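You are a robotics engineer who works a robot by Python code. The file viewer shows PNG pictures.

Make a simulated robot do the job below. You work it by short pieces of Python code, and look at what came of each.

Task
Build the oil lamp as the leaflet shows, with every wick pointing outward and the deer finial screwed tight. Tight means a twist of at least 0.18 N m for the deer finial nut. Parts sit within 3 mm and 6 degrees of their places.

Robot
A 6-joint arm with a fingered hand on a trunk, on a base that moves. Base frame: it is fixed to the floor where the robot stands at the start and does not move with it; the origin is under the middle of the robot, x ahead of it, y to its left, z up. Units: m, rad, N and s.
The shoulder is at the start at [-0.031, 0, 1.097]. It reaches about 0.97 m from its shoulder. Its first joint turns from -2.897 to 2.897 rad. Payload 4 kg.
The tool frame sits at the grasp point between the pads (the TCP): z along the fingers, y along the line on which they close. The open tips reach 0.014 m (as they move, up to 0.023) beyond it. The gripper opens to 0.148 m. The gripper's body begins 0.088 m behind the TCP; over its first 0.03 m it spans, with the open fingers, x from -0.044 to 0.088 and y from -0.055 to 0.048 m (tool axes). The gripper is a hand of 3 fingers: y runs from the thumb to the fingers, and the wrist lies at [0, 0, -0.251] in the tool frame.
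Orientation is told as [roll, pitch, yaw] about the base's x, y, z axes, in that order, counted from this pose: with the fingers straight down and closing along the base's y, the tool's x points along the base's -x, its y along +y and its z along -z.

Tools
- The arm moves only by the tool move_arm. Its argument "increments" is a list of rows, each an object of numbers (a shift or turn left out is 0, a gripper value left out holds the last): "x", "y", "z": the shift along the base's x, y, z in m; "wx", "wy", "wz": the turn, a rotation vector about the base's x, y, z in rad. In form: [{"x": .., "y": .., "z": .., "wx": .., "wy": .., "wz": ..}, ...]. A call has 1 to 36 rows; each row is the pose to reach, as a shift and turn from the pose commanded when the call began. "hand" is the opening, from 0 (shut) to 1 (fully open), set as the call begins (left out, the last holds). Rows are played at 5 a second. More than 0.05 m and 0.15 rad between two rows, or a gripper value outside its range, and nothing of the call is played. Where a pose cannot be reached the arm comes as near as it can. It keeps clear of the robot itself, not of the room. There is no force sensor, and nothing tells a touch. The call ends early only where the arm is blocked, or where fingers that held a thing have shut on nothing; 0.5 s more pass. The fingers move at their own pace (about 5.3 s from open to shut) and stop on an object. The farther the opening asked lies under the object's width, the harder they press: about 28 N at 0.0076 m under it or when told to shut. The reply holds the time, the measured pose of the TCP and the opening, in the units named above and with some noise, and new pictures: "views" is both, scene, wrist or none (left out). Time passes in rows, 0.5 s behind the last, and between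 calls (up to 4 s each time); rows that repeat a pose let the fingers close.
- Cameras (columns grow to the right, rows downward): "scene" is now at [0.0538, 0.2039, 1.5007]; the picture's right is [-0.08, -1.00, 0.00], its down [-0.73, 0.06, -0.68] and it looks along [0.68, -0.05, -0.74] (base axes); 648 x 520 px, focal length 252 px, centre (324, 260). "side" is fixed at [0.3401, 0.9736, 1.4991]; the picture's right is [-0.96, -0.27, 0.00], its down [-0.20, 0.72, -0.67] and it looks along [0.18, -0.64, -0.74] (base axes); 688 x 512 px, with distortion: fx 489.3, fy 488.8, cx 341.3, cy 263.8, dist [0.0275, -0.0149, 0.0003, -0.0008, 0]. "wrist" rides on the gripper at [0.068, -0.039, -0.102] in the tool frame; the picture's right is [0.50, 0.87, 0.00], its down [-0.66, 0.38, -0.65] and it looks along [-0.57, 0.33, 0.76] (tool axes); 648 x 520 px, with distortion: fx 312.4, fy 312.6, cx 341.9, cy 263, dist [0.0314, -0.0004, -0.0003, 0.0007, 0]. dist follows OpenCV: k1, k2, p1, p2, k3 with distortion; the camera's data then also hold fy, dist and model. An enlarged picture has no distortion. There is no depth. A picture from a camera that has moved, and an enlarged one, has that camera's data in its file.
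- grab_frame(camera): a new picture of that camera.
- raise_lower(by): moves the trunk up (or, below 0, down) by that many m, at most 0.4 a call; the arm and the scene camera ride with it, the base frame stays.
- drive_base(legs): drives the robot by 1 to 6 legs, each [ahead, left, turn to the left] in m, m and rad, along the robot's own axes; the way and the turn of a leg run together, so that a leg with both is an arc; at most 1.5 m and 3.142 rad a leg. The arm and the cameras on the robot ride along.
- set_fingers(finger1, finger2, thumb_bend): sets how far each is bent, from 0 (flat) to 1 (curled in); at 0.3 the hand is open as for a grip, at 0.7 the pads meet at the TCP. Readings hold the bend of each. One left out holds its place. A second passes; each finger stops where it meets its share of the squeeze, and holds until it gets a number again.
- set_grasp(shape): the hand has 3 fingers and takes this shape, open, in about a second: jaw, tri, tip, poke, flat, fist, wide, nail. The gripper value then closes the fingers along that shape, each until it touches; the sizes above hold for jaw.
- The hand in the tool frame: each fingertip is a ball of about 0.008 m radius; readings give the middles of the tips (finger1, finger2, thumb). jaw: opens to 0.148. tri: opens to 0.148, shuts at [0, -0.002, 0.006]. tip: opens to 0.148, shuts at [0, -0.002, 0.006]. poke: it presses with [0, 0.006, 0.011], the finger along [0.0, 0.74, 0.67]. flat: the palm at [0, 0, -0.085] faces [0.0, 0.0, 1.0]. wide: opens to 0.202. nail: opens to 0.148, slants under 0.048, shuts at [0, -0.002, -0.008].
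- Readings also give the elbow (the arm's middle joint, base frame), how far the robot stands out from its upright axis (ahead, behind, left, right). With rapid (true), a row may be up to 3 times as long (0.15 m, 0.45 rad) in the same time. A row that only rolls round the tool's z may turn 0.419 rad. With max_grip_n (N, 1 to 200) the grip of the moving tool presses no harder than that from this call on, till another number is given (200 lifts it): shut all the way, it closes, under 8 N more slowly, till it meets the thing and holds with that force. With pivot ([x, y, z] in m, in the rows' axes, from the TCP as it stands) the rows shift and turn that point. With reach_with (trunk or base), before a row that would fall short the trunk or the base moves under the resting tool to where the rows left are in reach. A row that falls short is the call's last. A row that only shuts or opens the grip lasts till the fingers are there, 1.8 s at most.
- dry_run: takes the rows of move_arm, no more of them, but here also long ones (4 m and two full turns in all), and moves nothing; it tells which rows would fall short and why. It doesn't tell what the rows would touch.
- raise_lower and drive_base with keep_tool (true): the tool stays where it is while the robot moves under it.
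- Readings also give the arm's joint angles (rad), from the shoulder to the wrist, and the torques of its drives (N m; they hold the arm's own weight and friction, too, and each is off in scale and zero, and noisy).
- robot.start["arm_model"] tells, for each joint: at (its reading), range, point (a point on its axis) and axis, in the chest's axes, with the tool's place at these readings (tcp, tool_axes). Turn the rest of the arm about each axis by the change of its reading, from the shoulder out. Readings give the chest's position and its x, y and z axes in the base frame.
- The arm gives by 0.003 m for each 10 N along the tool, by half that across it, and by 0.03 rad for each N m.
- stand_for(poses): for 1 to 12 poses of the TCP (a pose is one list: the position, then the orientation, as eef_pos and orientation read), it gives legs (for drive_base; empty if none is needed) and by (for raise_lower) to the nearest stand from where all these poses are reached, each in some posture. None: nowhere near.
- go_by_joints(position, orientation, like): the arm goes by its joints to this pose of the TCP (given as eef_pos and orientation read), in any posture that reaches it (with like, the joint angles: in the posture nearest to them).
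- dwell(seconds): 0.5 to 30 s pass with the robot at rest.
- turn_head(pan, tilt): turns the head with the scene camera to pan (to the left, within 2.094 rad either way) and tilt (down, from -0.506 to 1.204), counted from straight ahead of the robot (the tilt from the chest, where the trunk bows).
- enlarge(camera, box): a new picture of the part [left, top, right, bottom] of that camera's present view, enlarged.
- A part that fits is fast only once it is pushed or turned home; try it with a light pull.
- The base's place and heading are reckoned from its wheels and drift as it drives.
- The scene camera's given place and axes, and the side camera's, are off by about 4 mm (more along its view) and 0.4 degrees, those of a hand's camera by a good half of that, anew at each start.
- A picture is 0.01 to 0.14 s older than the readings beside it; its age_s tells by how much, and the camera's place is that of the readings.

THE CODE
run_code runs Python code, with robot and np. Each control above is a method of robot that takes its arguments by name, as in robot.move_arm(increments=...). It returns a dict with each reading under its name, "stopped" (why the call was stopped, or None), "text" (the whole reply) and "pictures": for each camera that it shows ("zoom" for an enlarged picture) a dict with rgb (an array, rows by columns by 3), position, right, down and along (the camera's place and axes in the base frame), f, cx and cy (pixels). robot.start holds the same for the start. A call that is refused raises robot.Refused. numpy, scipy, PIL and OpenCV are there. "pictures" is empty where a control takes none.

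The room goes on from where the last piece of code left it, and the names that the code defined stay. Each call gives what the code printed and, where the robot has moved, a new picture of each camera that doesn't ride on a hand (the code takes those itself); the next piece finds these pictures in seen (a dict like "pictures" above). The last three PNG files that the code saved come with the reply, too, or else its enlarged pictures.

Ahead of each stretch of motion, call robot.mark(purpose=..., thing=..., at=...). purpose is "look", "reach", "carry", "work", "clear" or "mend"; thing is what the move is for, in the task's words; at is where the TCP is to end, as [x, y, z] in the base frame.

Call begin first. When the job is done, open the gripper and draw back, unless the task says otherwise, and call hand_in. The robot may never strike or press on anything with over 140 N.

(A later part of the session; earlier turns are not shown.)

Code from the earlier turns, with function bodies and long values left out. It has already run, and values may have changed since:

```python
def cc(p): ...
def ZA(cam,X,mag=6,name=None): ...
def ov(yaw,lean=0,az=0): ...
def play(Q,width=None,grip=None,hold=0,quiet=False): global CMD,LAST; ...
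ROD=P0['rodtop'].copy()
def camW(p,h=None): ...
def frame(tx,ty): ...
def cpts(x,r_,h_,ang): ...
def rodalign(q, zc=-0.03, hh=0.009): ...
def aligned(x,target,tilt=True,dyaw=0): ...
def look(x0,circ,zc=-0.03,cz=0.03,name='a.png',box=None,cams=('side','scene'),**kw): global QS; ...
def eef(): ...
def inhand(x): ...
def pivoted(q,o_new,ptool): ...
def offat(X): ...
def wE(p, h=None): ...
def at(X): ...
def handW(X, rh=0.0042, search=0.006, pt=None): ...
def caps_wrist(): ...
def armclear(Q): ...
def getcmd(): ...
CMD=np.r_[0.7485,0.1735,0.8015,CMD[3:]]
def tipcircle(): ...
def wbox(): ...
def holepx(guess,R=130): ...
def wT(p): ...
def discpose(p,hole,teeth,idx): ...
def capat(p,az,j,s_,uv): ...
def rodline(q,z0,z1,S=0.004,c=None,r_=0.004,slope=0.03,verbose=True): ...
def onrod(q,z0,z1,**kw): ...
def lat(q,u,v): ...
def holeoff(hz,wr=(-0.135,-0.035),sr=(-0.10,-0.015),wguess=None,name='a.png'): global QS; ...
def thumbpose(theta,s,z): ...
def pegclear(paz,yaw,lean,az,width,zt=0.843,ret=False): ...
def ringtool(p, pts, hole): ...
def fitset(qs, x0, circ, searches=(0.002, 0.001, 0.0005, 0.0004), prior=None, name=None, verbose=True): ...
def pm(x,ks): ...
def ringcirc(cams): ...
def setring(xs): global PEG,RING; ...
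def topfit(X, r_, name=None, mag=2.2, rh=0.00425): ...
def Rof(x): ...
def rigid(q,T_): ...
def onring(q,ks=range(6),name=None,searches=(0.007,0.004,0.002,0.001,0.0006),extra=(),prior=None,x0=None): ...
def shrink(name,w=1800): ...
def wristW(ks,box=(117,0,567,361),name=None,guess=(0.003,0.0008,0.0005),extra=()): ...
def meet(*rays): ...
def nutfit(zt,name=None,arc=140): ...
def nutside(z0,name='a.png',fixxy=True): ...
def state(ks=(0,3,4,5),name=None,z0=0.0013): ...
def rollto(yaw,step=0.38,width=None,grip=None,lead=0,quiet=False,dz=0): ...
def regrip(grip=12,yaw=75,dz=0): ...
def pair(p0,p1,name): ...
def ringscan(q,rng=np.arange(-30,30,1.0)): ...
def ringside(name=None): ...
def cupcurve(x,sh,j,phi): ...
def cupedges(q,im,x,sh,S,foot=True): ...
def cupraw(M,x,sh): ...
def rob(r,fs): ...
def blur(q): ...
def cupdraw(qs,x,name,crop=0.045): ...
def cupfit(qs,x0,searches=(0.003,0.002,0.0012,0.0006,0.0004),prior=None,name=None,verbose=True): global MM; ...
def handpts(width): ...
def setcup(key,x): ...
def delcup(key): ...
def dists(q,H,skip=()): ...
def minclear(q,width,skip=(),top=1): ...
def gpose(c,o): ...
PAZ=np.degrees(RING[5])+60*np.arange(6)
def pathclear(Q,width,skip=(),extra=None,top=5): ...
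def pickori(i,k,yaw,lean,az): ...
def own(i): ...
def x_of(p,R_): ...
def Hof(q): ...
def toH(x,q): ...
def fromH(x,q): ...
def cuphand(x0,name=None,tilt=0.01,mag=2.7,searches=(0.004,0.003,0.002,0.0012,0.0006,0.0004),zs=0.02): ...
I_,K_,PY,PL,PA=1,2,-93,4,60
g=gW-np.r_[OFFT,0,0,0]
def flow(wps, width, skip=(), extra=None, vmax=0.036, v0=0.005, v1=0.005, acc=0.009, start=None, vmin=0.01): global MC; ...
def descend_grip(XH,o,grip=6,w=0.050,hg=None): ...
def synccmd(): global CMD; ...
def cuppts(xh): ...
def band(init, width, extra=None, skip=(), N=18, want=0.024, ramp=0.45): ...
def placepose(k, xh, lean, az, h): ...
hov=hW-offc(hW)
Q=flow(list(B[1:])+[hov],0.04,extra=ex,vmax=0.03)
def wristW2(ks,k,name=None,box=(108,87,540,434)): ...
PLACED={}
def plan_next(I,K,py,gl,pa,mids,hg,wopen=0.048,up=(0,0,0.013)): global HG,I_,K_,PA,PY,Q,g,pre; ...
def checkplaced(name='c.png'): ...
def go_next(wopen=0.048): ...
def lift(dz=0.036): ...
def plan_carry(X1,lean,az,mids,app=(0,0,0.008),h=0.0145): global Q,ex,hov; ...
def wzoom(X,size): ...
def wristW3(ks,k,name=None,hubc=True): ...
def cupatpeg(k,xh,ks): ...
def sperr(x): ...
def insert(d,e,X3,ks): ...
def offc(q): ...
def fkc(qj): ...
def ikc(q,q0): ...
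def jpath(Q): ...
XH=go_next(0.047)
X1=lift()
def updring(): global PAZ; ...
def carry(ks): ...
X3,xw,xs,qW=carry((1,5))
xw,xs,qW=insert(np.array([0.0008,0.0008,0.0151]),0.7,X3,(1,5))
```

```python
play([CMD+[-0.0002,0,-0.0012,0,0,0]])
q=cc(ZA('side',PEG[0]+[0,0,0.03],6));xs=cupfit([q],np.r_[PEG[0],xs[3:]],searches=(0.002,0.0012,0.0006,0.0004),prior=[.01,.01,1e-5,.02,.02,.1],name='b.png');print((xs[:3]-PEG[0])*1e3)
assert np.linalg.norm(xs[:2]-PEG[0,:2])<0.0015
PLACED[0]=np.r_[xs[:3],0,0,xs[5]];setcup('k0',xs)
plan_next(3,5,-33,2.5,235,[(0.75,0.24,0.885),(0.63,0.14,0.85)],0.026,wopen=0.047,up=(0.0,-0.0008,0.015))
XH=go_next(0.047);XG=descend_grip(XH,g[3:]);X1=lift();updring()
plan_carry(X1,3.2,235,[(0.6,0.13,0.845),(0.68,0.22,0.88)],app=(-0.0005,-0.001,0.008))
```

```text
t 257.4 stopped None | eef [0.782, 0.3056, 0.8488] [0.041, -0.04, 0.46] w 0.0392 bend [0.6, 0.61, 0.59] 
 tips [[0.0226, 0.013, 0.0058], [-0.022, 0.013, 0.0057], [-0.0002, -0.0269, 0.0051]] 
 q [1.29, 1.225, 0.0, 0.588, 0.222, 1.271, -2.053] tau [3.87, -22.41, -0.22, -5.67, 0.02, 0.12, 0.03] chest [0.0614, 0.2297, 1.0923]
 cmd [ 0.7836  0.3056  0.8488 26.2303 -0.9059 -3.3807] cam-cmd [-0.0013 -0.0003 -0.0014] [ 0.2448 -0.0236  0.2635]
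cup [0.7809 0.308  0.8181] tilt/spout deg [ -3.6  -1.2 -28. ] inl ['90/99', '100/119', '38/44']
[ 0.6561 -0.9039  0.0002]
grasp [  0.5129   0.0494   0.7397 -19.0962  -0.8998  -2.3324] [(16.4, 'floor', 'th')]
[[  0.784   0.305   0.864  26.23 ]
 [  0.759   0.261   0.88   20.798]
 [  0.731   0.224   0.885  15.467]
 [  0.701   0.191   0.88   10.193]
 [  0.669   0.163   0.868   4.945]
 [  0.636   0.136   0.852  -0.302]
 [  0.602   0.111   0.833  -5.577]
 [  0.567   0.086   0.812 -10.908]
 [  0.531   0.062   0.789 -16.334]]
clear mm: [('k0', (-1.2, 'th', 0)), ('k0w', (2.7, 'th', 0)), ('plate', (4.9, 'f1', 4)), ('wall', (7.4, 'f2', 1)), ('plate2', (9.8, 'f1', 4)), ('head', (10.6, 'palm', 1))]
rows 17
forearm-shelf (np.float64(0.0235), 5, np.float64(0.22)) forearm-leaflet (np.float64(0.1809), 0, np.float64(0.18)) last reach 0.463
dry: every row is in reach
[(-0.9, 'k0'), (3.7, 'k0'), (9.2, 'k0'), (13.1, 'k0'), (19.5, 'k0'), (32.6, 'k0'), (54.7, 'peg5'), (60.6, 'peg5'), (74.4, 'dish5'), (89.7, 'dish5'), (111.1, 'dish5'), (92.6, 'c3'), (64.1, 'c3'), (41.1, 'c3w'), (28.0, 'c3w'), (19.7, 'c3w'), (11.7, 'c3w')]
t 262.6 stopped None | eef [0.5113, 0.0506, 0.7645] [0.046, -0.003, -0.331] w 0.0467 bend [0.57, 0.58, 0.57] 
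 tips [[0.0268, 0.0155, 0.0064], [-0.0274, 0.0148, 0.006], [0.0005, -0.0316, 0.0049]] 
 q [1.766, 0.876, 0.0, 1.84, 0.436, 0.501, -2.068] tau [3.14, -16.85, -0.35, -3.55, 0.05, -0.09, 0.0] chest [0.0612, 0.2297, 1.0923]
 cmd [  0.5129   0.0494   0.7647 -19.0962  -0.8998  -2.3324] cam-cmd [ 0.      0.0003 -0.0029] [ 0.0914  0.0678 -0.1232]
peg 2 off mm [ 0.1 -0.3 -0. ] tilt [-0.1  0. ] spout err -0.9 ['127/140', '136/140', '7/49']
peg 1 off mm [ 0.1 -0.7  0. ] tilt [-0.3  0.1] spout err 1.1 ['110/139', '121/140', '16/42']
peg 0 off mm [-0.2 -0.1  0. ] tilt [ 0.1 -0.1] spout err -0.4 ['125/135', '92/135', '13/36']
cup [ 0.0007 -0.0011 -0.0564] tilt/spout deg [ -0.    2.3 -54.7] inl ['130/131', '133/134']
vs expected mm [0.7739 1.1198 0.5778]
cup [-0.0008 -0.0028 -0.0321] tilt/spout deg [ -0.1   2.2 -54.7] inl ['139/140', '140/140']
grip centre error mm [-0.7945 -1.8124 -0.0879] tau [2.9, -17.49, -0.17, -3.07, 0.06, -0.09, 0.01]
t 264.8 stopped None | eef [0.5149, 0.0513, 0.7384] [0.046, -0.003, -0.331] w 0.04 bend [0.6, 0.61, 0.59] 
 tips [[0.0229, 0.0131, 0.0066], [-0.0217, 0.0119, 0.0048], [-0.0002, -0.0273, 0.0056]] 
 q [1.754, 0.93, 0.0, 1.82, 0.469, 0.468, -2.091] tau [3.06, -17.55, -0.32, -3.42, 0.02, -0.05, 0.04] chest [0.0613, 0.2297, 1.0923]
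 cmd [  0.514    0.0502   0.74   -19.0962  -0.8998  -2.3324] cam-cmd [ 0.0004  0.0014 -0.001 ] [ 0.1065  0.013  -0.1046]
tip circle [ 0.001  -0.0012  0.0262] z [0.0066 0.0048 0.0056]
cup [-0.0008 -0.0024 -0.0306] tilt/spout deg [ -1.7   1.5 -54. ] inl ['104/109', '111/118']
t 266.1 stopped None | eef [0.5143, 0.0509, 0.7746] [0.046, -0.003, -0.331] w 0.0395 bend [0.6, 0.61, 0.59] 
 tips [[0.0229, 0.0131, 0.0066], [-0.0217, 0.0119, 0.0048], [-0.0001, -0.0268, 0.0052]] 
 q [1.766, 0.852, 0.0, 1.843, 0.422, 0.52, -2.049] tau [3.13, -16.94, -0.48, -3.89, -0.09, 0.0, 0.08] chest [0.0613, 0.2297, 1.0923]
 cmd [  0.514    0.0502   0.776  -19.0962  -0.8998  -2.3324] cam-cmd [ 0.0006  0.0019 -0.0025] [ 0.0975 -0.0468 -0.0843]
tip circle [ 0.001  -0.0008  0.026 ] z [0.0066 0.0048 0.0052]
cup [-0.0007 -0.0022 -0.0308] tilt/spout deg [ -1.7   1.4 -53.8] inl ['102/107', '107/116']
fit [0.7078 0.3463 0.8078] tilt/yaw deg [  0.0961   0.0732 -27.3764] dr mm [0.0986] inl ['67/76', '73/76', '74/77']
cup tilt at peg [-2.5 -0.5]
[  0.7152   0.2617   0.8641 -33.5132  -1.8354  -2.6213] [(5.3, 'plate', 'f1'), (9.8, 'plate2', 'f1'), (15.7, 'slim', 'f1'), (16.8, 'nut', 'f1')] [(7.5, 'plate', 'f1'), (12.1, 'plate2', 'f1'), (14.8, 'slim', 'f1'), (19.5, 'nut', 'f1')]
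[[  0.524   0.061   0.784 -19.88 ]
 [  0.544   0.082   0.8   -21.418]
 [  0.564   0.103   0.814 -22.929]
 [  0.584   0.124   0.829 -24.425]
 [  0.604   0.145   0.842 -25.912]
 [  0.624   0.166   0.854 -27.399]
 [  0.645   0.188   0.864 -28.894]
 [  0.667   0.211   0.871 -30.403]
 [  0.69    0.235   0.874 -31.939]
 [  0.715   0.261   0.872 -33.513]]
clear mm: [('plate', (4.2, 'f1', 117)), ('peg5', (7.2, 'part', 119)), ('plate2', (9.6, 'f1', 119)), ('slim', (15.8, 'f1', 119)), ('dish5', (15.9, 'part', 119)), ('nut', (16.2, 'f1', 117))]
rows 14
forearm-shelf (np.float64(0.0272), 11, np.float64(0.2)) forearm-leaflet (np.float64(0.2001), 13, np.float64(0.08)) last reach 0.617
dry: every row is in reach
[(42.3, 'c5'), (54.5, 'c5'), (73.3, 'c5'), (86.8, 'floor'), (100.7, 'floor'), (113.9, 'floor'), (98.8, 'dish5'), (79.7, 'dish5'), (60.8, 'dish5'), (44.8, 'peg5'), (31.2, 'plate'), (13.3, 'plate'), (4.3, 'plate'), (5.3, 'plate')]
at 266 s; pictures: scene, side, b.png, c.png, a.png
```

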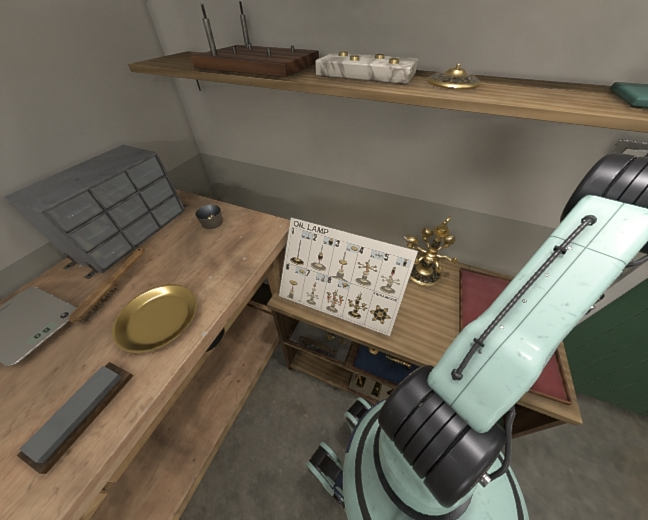

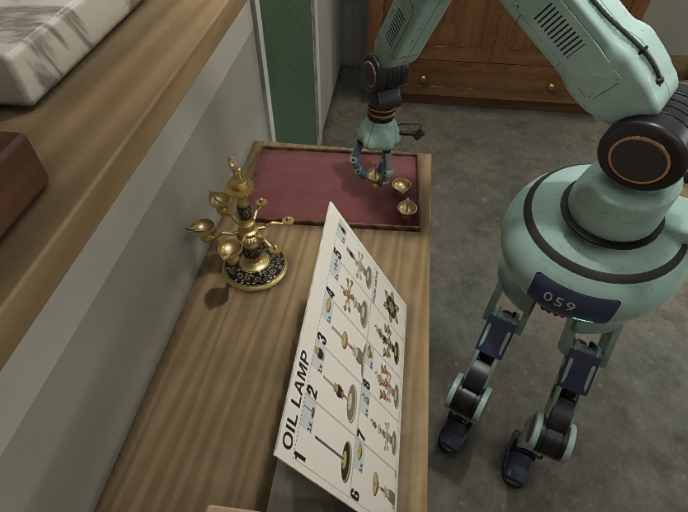

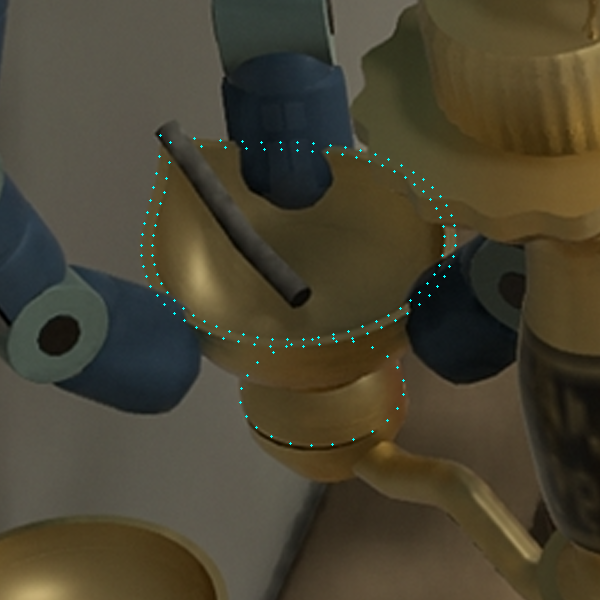

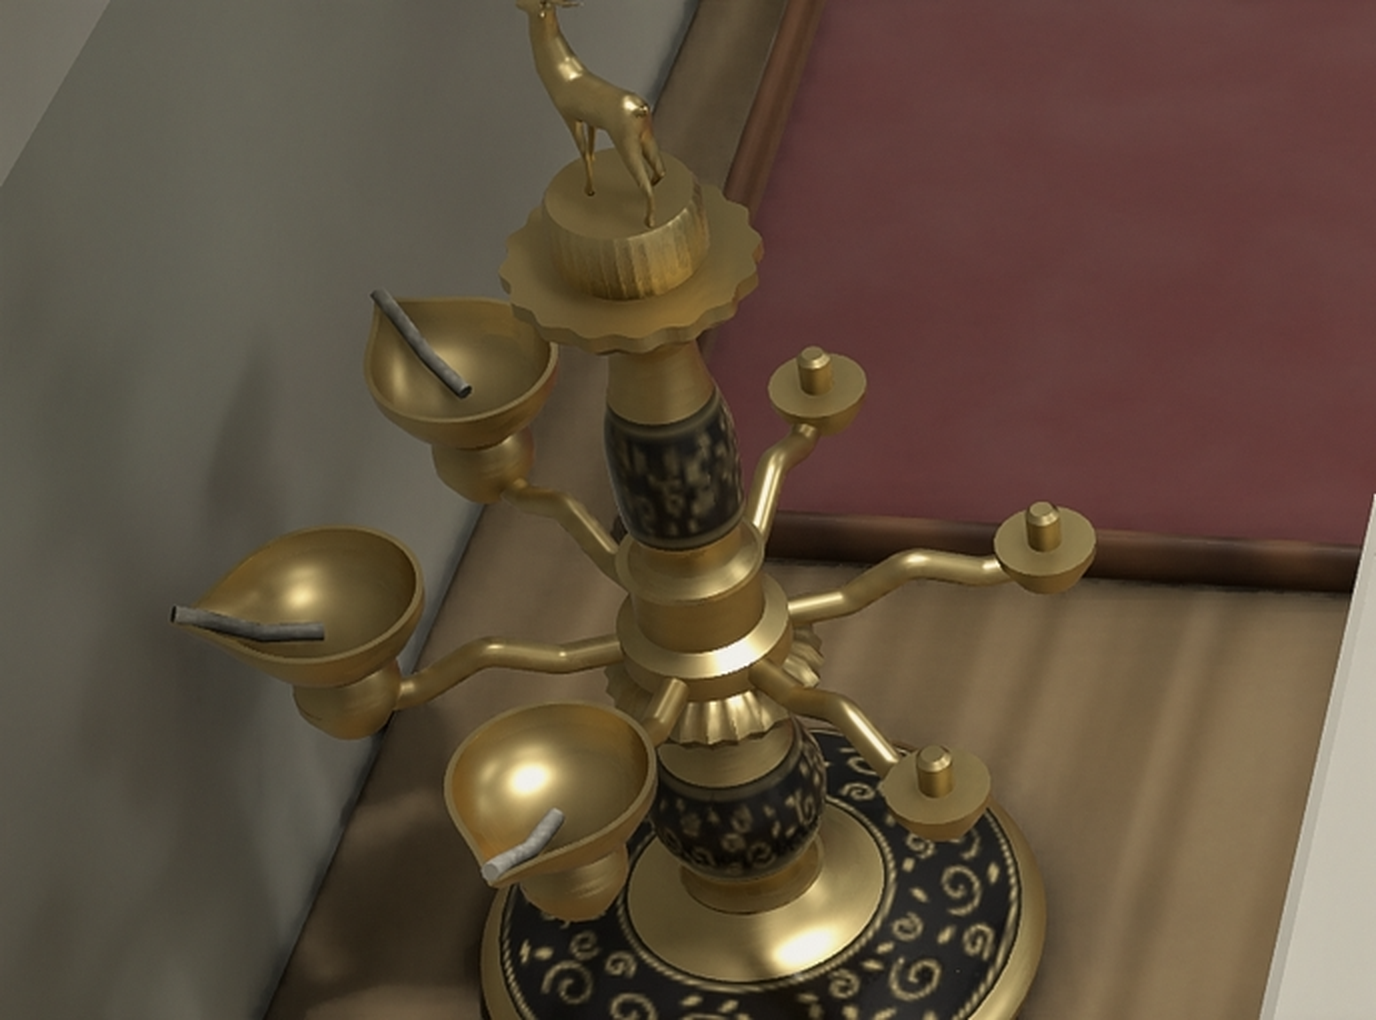

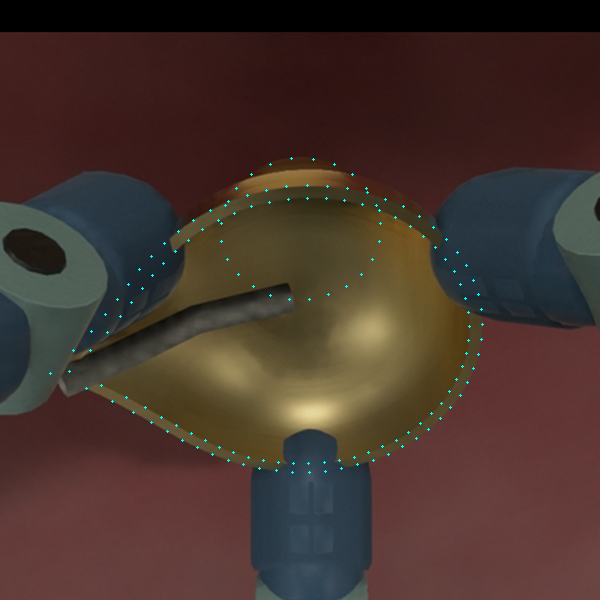

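```python
import inspect
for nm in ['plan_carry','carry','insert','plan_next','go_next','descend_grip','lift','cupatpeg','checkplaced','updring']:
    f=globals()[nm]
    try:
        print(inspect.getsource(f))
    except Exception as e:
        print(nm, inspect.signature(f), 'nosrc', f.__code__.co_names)
print(CMD, I_,K_,PY, X1)
print(PEG)
print(PLACED)
```

```text
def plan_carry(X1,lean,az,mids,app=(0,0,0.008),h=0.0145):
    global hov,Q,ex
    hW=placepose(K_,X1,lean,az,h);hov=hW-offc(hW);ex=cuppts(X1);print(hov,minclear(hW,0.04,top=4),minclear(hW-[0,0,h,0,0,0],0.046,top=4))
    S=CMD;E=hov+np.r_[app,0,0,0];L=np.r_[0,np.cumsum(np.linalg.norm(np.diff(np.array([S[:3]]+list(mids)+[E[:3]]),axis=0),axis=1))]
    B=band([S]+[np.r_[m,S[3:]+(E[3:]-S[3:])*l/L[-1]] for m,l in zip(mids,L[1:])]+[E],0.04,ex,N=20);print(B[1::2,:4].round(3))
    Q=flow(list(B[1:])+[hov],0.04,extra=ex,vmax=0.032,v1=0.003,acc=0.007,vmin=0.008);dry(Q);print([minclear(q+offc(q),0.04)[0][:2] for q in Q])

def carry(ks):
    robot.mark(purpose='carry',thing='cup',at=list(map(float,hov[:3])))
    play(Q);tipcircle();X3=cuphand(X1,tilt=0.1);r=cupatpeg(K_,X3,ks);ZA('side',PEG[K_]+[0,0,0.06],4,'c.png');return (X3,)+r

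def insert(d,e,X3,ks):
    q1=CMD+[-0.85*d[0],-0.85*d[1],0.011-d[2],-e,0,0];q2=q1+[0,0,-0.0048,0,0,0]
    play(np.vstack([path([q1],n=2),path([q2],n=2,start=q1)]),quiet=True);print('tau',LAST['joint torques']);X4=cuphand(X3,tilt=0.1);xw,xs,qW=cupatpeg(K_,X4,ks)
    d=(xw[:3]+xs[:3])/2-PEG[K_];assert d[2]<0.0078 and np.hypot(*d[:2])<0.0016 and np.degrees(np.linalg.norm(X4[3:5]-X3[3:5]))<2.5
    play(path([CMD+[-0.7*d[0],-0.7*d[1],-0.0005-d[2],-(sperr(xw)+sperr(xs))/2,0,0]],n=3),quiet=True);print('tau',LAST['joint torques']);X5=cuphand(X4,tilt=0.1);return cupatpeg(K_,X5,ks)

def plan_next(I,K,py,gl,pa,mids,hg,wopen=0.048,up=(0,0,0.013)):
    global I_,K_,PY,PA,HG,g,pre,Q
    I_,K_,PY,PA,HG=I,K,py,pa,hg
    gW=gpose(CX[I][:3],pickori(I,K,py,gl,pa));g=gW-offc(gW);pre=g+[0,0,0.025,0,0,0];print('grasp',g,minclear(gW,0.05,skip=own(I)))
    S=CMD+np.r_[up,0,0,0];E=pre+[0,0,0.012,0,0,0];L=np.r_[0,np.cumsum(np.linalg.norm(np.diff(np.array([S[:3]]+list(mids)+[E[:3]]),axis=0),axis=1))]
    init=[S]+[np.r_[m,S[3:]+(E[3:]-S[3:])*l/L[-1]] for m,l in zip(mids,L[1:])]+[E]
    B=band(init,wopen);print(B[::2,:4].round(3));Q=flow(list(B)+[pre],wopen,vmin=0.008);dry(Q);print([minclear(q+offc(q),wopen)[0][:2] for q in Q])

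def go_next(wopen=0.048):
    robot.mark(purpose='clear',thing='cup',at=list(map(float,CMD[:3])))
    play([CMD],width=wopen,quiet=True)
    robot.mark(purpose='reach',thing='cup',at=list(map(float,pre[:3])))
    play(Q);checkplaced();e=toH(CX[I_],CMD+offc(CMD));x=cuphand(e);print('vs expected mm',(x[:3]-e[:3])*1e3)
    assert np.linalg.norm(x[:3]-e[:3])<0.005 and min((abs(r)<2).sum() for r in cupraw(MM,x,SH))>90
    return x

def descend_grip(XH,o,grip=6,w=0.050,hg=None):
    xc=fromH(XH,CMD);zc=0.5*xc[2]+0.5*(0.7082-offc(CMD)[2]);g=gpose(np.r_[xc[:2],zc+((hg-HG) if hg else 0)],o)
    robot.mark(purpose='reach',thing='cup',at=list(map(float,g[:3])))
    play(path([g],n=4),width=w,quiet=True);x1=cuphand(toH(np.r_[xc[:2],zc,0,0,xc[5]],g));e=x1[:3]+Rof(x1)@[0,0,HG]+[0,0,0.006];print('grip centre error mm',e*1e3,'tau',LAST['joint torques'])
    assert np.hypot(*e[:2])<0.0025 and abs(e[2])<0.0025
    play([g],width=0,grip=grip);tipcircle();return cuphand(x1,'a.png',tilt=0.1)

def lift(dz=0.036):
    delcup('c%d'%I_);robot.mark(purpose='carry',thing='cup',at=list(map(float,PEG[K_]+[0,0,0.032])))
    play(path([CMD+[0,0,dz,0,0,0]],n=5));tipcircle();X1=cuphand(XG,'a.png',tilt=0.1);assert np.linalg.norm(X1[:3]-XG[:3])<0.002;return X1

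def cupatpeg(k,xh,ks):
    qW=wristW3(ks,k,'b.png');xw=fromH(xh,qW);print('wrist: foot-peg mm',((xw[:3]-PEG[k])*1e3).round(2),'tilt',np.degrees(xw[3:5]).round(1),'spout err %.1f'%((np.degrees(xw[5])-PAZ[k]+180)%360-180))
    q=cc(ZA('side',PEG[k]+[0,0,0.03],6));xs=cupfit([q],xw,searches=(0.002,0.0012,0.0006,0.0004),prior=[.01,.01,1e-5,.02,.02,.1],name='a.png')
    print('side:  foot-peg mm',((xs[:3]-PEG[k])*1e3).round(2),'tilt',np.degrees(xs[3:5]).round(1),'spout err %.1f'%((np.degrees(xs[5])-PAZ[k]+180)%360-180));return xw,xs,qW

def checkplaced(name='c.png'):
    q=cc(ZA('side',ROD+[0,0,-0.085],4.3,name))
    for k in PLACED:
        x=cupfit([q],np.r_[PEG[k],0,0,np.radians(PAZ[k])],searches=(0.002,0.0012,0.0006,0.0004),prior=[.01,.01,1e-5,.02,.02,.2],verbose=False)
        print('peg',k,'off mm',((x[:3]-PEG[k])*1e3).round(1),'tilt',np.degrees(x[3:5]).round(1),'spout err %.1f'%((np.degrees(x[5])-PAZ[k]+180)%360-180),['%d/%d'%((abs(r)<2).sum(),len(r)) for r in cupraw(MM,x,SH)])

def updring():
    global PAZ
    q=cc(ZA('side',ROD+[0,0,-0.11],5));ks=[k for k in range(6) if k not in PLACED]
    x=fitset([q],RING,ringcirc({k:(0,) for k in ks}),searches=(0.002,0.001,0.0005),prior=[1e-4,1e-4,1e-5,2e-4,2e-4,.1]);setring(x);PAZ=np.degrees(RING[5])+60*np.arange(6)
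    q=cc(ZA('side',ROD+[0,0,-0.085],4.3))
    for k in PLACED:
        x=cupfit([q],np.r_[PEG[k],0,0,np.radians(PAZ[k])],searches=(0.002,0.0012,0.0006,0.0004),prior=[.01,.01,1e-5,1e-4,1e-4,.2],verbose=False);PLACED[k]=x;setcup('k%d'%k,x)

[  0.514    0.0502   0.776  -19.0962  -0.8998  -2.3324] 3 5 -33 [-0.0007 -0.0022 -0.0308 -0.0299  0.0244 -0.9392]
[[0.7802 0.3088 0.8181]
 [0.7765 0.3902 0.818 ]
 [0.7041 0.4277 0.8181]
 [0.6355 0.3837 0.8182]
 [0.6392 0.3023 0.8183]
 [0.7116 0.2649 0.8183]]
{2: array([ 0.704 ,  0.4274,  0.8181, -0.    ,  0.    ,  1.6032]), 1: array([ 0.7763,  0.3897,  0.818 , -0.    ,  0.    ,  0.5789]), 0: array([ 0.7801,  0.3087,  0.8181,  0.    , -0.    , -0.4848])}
at 266 s; pictures: none, as the robot has not moved
```

```python
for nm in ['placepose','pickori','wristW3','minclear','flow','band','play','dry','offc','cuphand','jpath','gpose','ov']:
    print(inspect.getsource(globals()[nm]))
for lean,az in [(3.2,235),(3.5,260),(3.0,250),(2.5,260),(3.0,270),(2.5,280),(3.0,290)]:
    hW=placepose(5,X1,lean,az,0.0145)
    xw=fromH(X1,hW)
    print(lean,az,hW.round(4),np.degrees(xw[3:5]).round(1),minclear(hW,0.04,top=2),minclear(hW-[0,0,0.0145,0,0,0],0.047,top=2))
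```

```text
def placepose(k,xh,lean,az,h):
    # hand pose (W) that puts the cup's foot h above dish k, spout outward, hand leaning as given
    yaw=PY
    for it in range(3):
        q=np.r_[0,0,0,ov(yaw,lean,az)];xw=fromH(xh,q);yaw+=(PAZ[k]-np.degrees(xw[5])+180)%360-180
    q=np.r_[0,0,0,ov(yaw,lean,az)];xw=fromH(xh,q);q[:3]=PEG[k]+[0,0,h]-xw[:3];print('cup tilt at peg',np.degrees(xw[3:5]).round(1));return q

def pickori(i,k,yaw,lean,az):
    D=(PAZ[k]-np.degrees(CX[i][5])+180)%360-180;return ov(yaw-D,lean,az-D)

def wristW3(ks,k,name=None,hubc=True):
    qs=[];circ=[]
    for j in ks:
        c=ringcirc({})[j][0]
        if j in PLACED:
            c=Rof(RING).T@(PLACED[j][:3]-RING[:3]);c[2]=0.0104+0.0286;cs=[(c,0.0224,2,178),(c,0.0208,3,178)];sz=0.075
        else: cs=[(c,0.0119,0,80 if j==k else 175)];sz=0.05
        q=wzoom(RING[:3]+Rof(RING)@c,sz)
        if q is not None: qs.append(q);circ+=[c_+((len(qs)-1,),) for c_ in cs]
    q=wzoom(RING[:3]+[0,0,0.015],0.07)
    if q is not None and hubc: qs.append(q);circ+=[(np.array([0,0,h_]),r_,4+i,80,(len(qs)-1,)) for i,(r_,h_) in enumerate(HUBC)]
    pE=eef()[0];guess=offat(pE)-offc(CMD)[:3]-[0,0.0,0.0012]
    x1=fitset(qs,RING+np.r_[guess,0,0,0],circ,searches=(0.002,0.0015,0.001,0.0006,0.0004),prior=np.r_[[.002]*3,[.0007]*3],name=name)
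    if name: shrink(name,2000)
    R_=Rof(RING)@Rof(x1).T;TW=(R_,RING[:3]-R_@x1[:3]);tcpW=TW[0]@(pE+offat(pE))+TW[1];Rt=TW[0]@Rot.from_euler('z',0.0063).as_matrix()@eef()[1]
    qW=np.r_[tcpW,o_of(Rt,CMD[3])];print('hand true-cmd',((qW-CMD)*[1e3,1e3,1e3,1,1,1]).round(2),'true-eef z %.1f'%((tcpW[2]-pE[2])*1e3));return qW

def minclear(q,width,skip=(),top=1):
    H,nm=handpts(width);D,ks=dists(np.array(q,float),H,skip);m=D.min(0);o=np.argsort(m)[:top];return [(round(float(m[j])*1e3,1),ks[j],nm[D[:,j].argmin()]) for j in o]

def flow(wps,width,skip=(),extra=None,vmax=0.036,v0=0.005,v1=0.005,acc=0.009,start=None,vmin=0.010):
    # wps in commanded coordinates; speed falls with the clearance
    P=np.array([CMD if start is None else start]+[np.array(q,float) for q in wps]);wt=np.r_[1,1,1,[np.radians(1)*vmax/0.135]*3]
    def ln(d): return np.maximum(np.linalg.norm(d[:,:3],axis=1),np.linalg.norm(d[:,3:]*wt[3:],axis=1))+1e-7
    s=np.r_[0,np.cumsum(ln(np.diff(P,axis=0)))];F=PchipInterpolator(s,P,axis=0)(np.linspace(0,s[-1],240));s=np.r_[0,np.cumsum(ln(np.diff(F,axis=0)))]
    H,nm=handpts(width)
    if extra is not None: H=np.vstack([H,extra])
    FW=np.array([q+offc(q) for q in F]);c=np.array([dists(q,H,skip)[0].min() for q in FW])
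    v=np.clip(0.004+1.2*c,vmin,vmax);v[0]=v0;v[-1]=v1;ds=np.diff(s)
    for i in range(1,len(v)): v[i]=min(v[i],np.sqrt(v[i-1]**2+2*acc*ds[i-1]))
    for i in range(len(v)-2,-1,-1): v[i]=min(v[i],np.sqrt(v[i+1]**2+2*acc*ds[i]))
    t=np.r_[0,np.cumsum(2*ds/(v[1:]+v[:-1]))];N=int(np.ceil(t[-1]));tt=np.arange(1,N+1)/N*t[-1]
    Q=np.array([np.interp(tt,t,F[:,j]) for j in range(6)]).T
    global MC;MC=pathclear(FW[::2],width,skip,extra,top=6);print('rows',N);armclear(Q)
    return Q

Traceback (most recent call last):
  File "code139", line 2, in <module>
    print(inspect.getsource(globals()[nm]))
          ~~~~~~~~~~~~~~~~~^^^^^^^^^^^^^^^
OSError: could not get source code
at 266 s; pictures: none, as the robot has not moved
```

```python
for lean,az in [(3.2,235),(3.5,260),(3.0,250),(2.5,260),(3.0,270),(2.5,280),(3.0,290)]:
    hW=placepose(5,X1,lean,az,0.0145)
    print(lean,az,hW.round(4),minclear(hW,0.04,top=2),minclear(hW-[0,0,0.0145,0,0,0],0.047,top=2))
```

```text
cup tilt at peg [-2.5 -0.5]
3.2 235 [  0.7124   0.2649   0.8637 -33.5132  -1.8354  -2.6213] [(5.3, 'plate', 'f1'), (9.8, 'plate2', 'f1')] [(7.4, 'plate', 'f1'), (11.9, 'plate2', 'f1')]
cup tilt at peg [-1.3 -1.3]
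3.5 260 [  0.7131   0.2645   0.8636 -33.5311  -0.6078  -3.4468] [(5.7, 'plate', 'f1'), (9.9, 'plate2', 'f1')] [(7.6, 'plate', 'f1'), (11.9, 'plate2', 'f1')]
cup tilt at peg [-1.7 -0.7]
3.0 250 [  0.7129   0.2648   0.8636 -33.527   -1.0261  -2.8191] [(5.1, 'plate', 'f1'), (9.5, 'plate2', 'f1')] [(7.0, 'plate', 'f1'), (11.5, 'plate2', 'f1')]
cup tilt at peg [-1.1 -0.3]
2.5 260 [  0.7132   0.265    0.8636 -33.54    -0.4341  -2.462 ] [(4.3, 'plate', 'f1'), (8.7, 'plate2', 'f1')] [(6.1, 'plate', 'f1'), (10.7, 'plate2', 'f1')]
cup tilt at peg [-0.7 -0.9]
3.0 270 [  0.7134   0.2647   0.8636 -33.5449  -0.      -3.    ] [(4.7, 'plate', 'f1'), (9.0, 'plate2', 'f1')] [(6.6, 'plate', 'f1'), (11.0, 'plate2', 'f1')]
cup tilt at peg [-0.2 -0.3]
2.5 280 [  0.7136   0.265    0.8636 -33.556    0.4341  -2.462 ] [(3.7, 'plate', 'f1'), (8.2, 'plate2', 'f1')] [(5.5, 'plate', 'f1'), (10.1, 'plate2', 'f1')]
cup tilt at peg [ 0.4 -0.7]
3.0 290 [  0.714    0.2648   0.8636 -33.5649   1.0261  -2.8191] [(3.9, 'plate', 'f1'), (8.2, 'plate2', 'f1')] [(5.7, 'plate', 'f1'), (10.1, 'plate2', 'f1')]
at 266 s; pictures: none, as the robot has not moved
```

```python
plan_carry(X1,3.0,265,[(0.6,0.13,0.845),(0.68,0.22,0.88)],app=(-0.0005,-0.001,0.008));print(MC)
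print(jpath(Q)[[0,-1]].round(2))
```

```text
cup tilt at peg [-0.9 -0.9]
[  0.716    0.2615   0.8641 -33.5401  -0.2615  -2.9886] [(4.9, 'plate', 'f1'), (9.2, 'plate2', 'f1'), (15.2, 'slim', 'f1'), (16.1, 'nut', 'f1')] [(6.8, 'plate', 'f1'), (11.3, 'plate2', 'f1'), (14.2, 'slim', 'f1'), (18.7, 'nut', 'f1')]
[[  0.524   0.061   0.784 -19.88 ]
 [  0.545   0.082   0.8   -21.42 ]
 [  0.565   0.103   0.815 -22.932]
 [  0.585   0.124   0.829 -24.429]
 [  0.605   0.145   0.842 -25.918]
 [  0.625   0.166   0.854 -27.407]
 [  0.646   0.188   0.864 -28.904]
 [  0.668   0.211   0.871 -30.418]
 [  0.691   0.235   0.874 -31.959]
 [  0.716   0.261   0.872 -33.54 ]]
clear mm: [('plate', (3.6, 'f1', 117)), ('peg5', (7.2, 'part', 119)), ('plate2', (9.1, 'f1', 119)), ('slim', (15.3, 'f1', 119)), ('nut', (15.4, 'f1', 117)), ('dish5', (16.1, 'part', 119))]
rows 14
forearm-shelf (np.float64(0.0267), 11, np.float64(0.22)) forearm-leaflet (np.float64(0.2032), 13, np.float64(0.08)) last reach 0.624
dry: every row is in reach
[(42.4, 'c5'), (54.8, 'c5'), (74.0, 'c5'), (87.5, 'floor'), (101.6, 'floor'), (114.9, 'floor'), (97.4, 'dish5'), (78.2, 'dish5'), (59.3, 'dish5'), (43.6, 'peg5'), (28.9, 'plate'), (11.8, 'plate'), (3.5, 'plate'), (4.9, 'plate')]
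3.6
[[ 1.75  0.84  0.    1.84  0.41  0.53 -2.02]
 [ 1.35  0.95  0.    1.14  0.25  1.03 -1.14]]
at 266 s; pictures: scene, side
```

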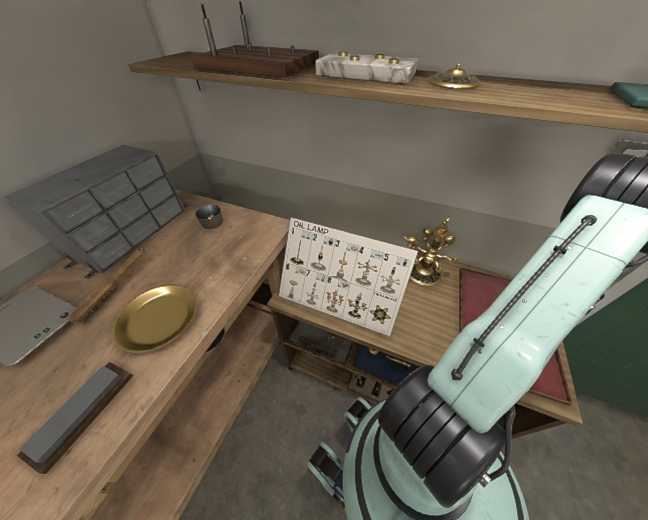

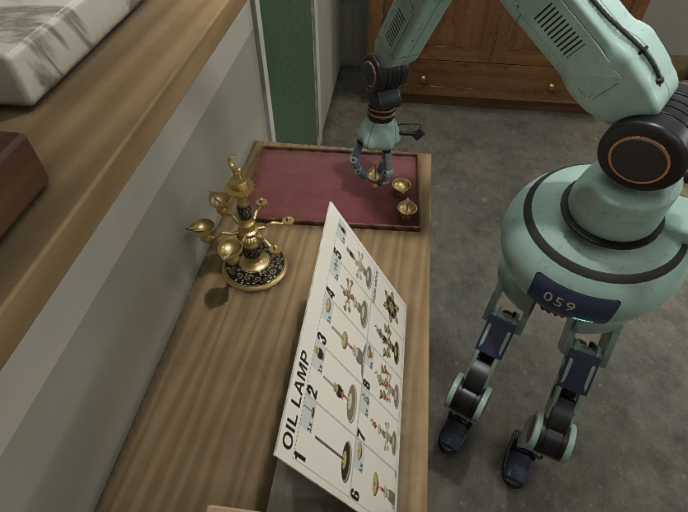

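```python
plan_carry(X1,3.0,265,[(0.6,0.13,0.845),(0.68,0.22,0.88)],app=(-0.0005,-0.0025,0.007));print(MC)
assert MC>4
X3,xw,xs,qW=carry((0,3,4))
```

```text
cup tilt at peg [-0.9 -0.9]
[  0.716    0.2615   0.8641 -33.5401  -0.2615  -2.9886] [(4.9, 'plate', 'f1'), (9.2, 'plate2', 'f1'), (15.2, 'slim', 'f1'), (16.1, 'nut', 'f1')] [(6.8, 'plate', 'f1'), (11.3, 'plate2', 'f1'), (14.2, 'slim', 'f1'), (18.7, 'nut', 'f1')]
[[  0.524   0.061   0.784 -19.881]
 [  0.545   0.082   0.799 -21.423]
 [  0.565   0.102   0.814 -22.938]
 [  0.585   0.122   0.828 -24.436]
 [  0.605   0.143   0.841 -25.927]
 [  0.625   0.164   0.852 -27.417]
 [  0.646   0.186   0.862 -28.914]
 [  0.668   0.208   0.869 -30.426]
 [  0.691   0.233   0.873 -31.964]
 [  0.716   0.259   0.871 -33.54 ]]
clear mm: [('plate', (4.5, 'f1', 118)), ('peg5', (7.1, 'part', 119)), ('plate2', (9.3, 'f1', 119)), ('slim', (15.5, 'f1', 119)), ('dish5', (16.0, 'part', 119)), ('nut', (16.1, 'f1', 119))]
rows 14
forearm-shelf (np.float64(0.0272), 12, np.float64(0.22)) forearm-leaflet (np.float64(0.2032), 13, np.float64(0.08)) last reach 0.624
dry: every row is in reach
[(42.2, 'c5'), (54.1, 'c5'), (72.4, 'c5'), (85.6, 'floor'), (99.2, 'floor'), (112.2, 'floor'), (100.5, 'dish5'), (81.0, 'dish5'), (62.2, 'dish5'), (45.8, 'peg5'), (34.0, 'plate'), (15.5, 'plate'), (4.6, 'plate'), (4.9, 'plate')]
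4.5
t 269.2 stopped None | eef [0.7156, 0.2616, 0.8632] [0.047, 0.021, -0.58] w 0.039 bend [0.6, 0.61, 0.59] 
 tips [[0.0229, 0.0131, 0.0066], [-0.0219, 0.0121, 0.0057], [-0.0001, -0.0268, 0.0052]] 
 q [1.354, 0.942, 0.0, 1.15, 0.246, 1.019, -1.141] tau [3.75, -21.52, -0.26, -5.23, 0.1, -0.08, 0.01] chest [0.0613, 0.2297, 1.0923]
 cmd [  0.716    0.2615   0.8641 -33.5401  -0.2615  -2.9886] cam-cmd [-0.0013  0.     -0.0014] [ 0.4362 -0.2228  0.0449]
tip circle [ 0.0008 -0.0007  0.0261] z [0.0066 0.0057 0.0052]
cup [-0.001  -0.0024 -0.031 ] tilt/spout deg [ -0.7   1.8 -54.1] inl ['102/109', '113/120']
fit [0.7107 0.3462 0.8089] tilt/yaw deg [ -0.0286   0.1308 -27.2414] dr mm [ 0.0645  0.1708  0.1983  0.1388 -0.1202] inl ['112/126', '108/113', '31/44', '47/51', '48/48']
hand true-cmd [-3.62  3.49 -1.79  0.5  -0.07  0.02] true-eef z -0.9
wrist: foot-peg mm [-1.1   0.29 13.01] tilt [ 0.  -1.1] spout err 0.2
cup [0.7104 0.2643 0.8313] tilt/spout deg [  0.5  -1.  -87.7] inl ['67/78', '55/71', '50/50']
side:  foot-peg mm [-1.18 -0.59 13.01] tilt [ 0.5 -1. ] spout err -0.3
at 269 s; pictures: scene, side, b.png, a.png, c.png
```

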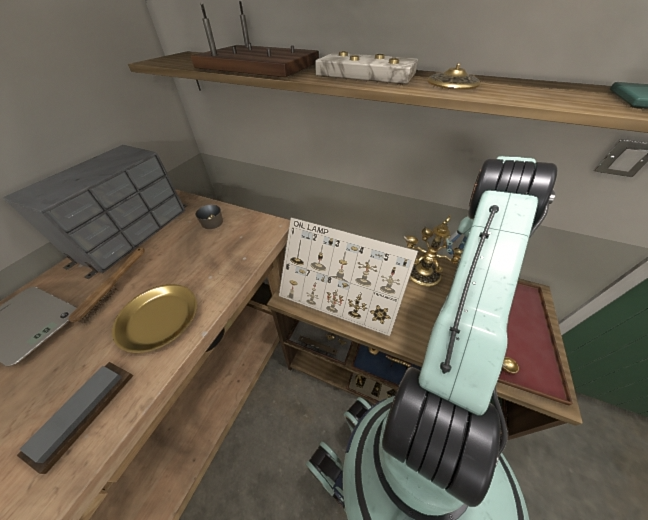

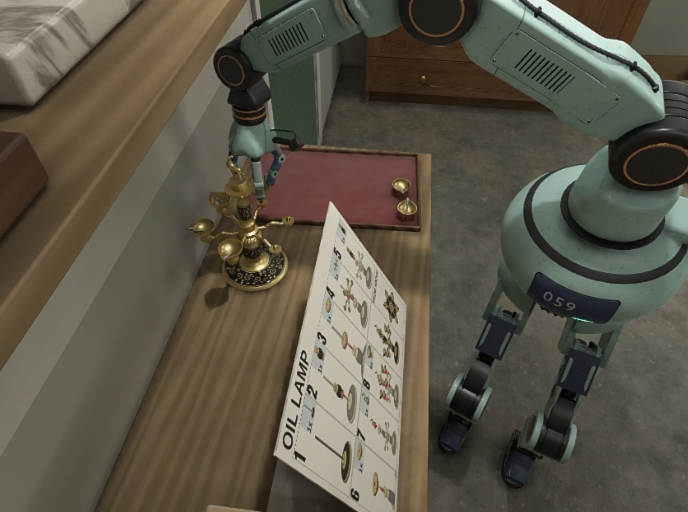

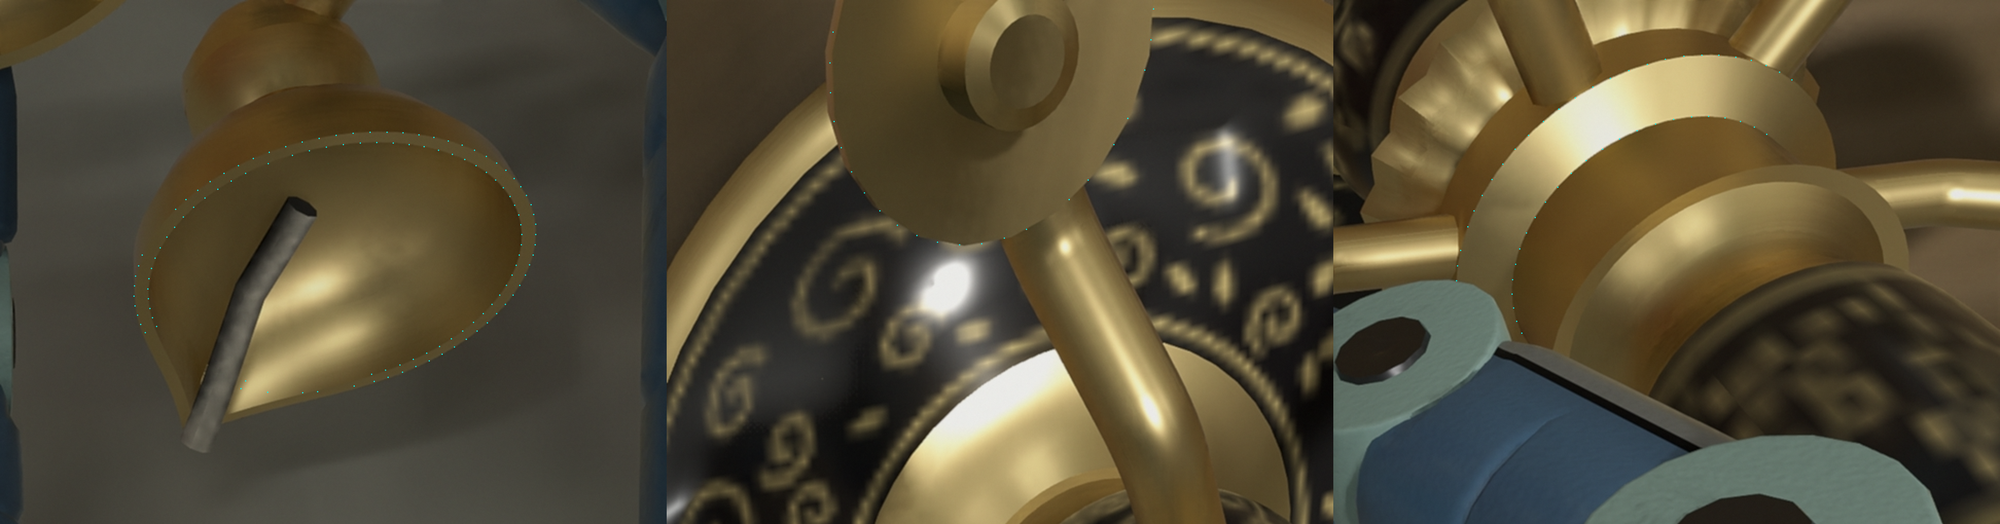

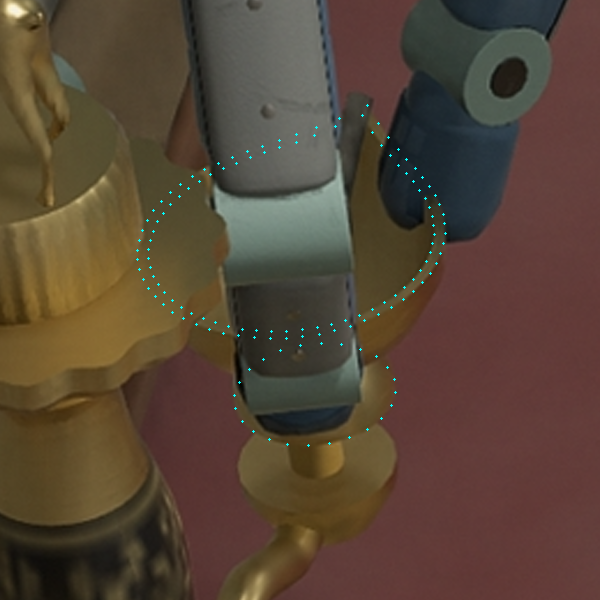

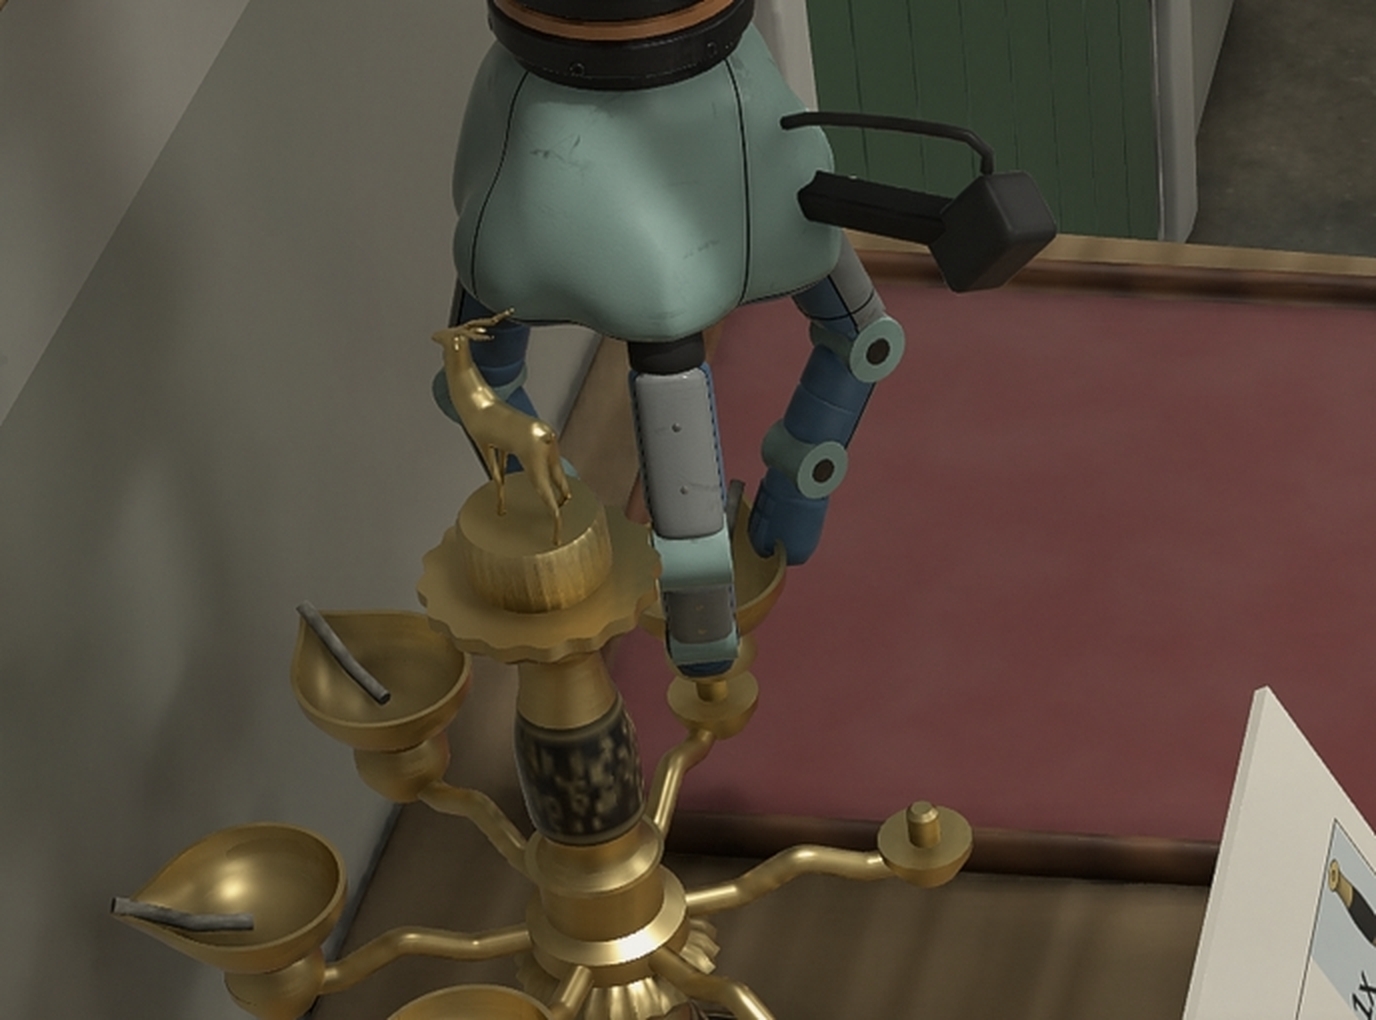

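```python
xw,xs,qW=insert(np.array([-0.00114,-0.0001,0.0129]),0.0,X3,(0,3,4))
```

```text
tau [3.35, -21.04, -0.48, -5.16, 0.04, -0.05, 0.07]
cup [-0.001  -0.0026 -0.0311] tilt/spout deg [ -0.5   2.4 -53.6] inl ['102/107', '114/123']
fit [0.7104 0.3456 0.8092] tilt/yaw deg [ -0.0396   0.1303 -27.2341] dr mm [ 0.0806  0.1757  0.2037  0.1202 -0.1353] inl ['114/126', '112/117', '30/42', '45/49', '46/47']
hand true-cmd [-2.88  4.13 -0.92  0.5  -0.22 -0.02] true-eef z -1.2
wrist: foot-peg mm [0.52 0.84 7.03] tilt [ 0.4 -0.7] spout err 0.8
cup [0.7132 0.2625 0.8253] tilt/spout deg [ -0.7   2.  -84.3] inl ['65/75', '64/72', '21/48']
side:  foot-peg mm [ 1.64 -2.36  7.03] tilt [-0.7  2. ] spout err 3.1
tau [3.32, -21.17, -0.35, -5.02, 0.12, -0.06, 0.09]
cup [-0.0003 -0.0024 -0.0309] tilt/spout deg [ -1.7   2.  -53.7] inl ['104/109', '121/127']
fit [0.7102 0.3463 0.8092] tilt/yaw deg [  0.0405   0.0294 -27.5838] dr mm [ 0.0881  0.1659  0.1962  0.0996 -0.1595] inl ['110/121', '97/102', '31/40', '45/52', '44/44']
hand true-cmd [-2.78  3.54 -1.32  0.54  0.12 -0.05] true-eef z -1.1
wrist: foot-peg mm [ 0.33  0.71 -0.64] tilt [-0.3 -0.4] spout err -1.2
cup [0.7114 0.2644 0.8176] tilt/spout deg [  0.1  -0.  -89. ] inl ['65/74', '64/75', '32/50']
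side:  foot-peg mm [-0.22 -0.48 -0.64] tilt [ 0.1 -0. ] spout err -1.7
at 271 s; pictures: scene, side, b.png, a.png
```

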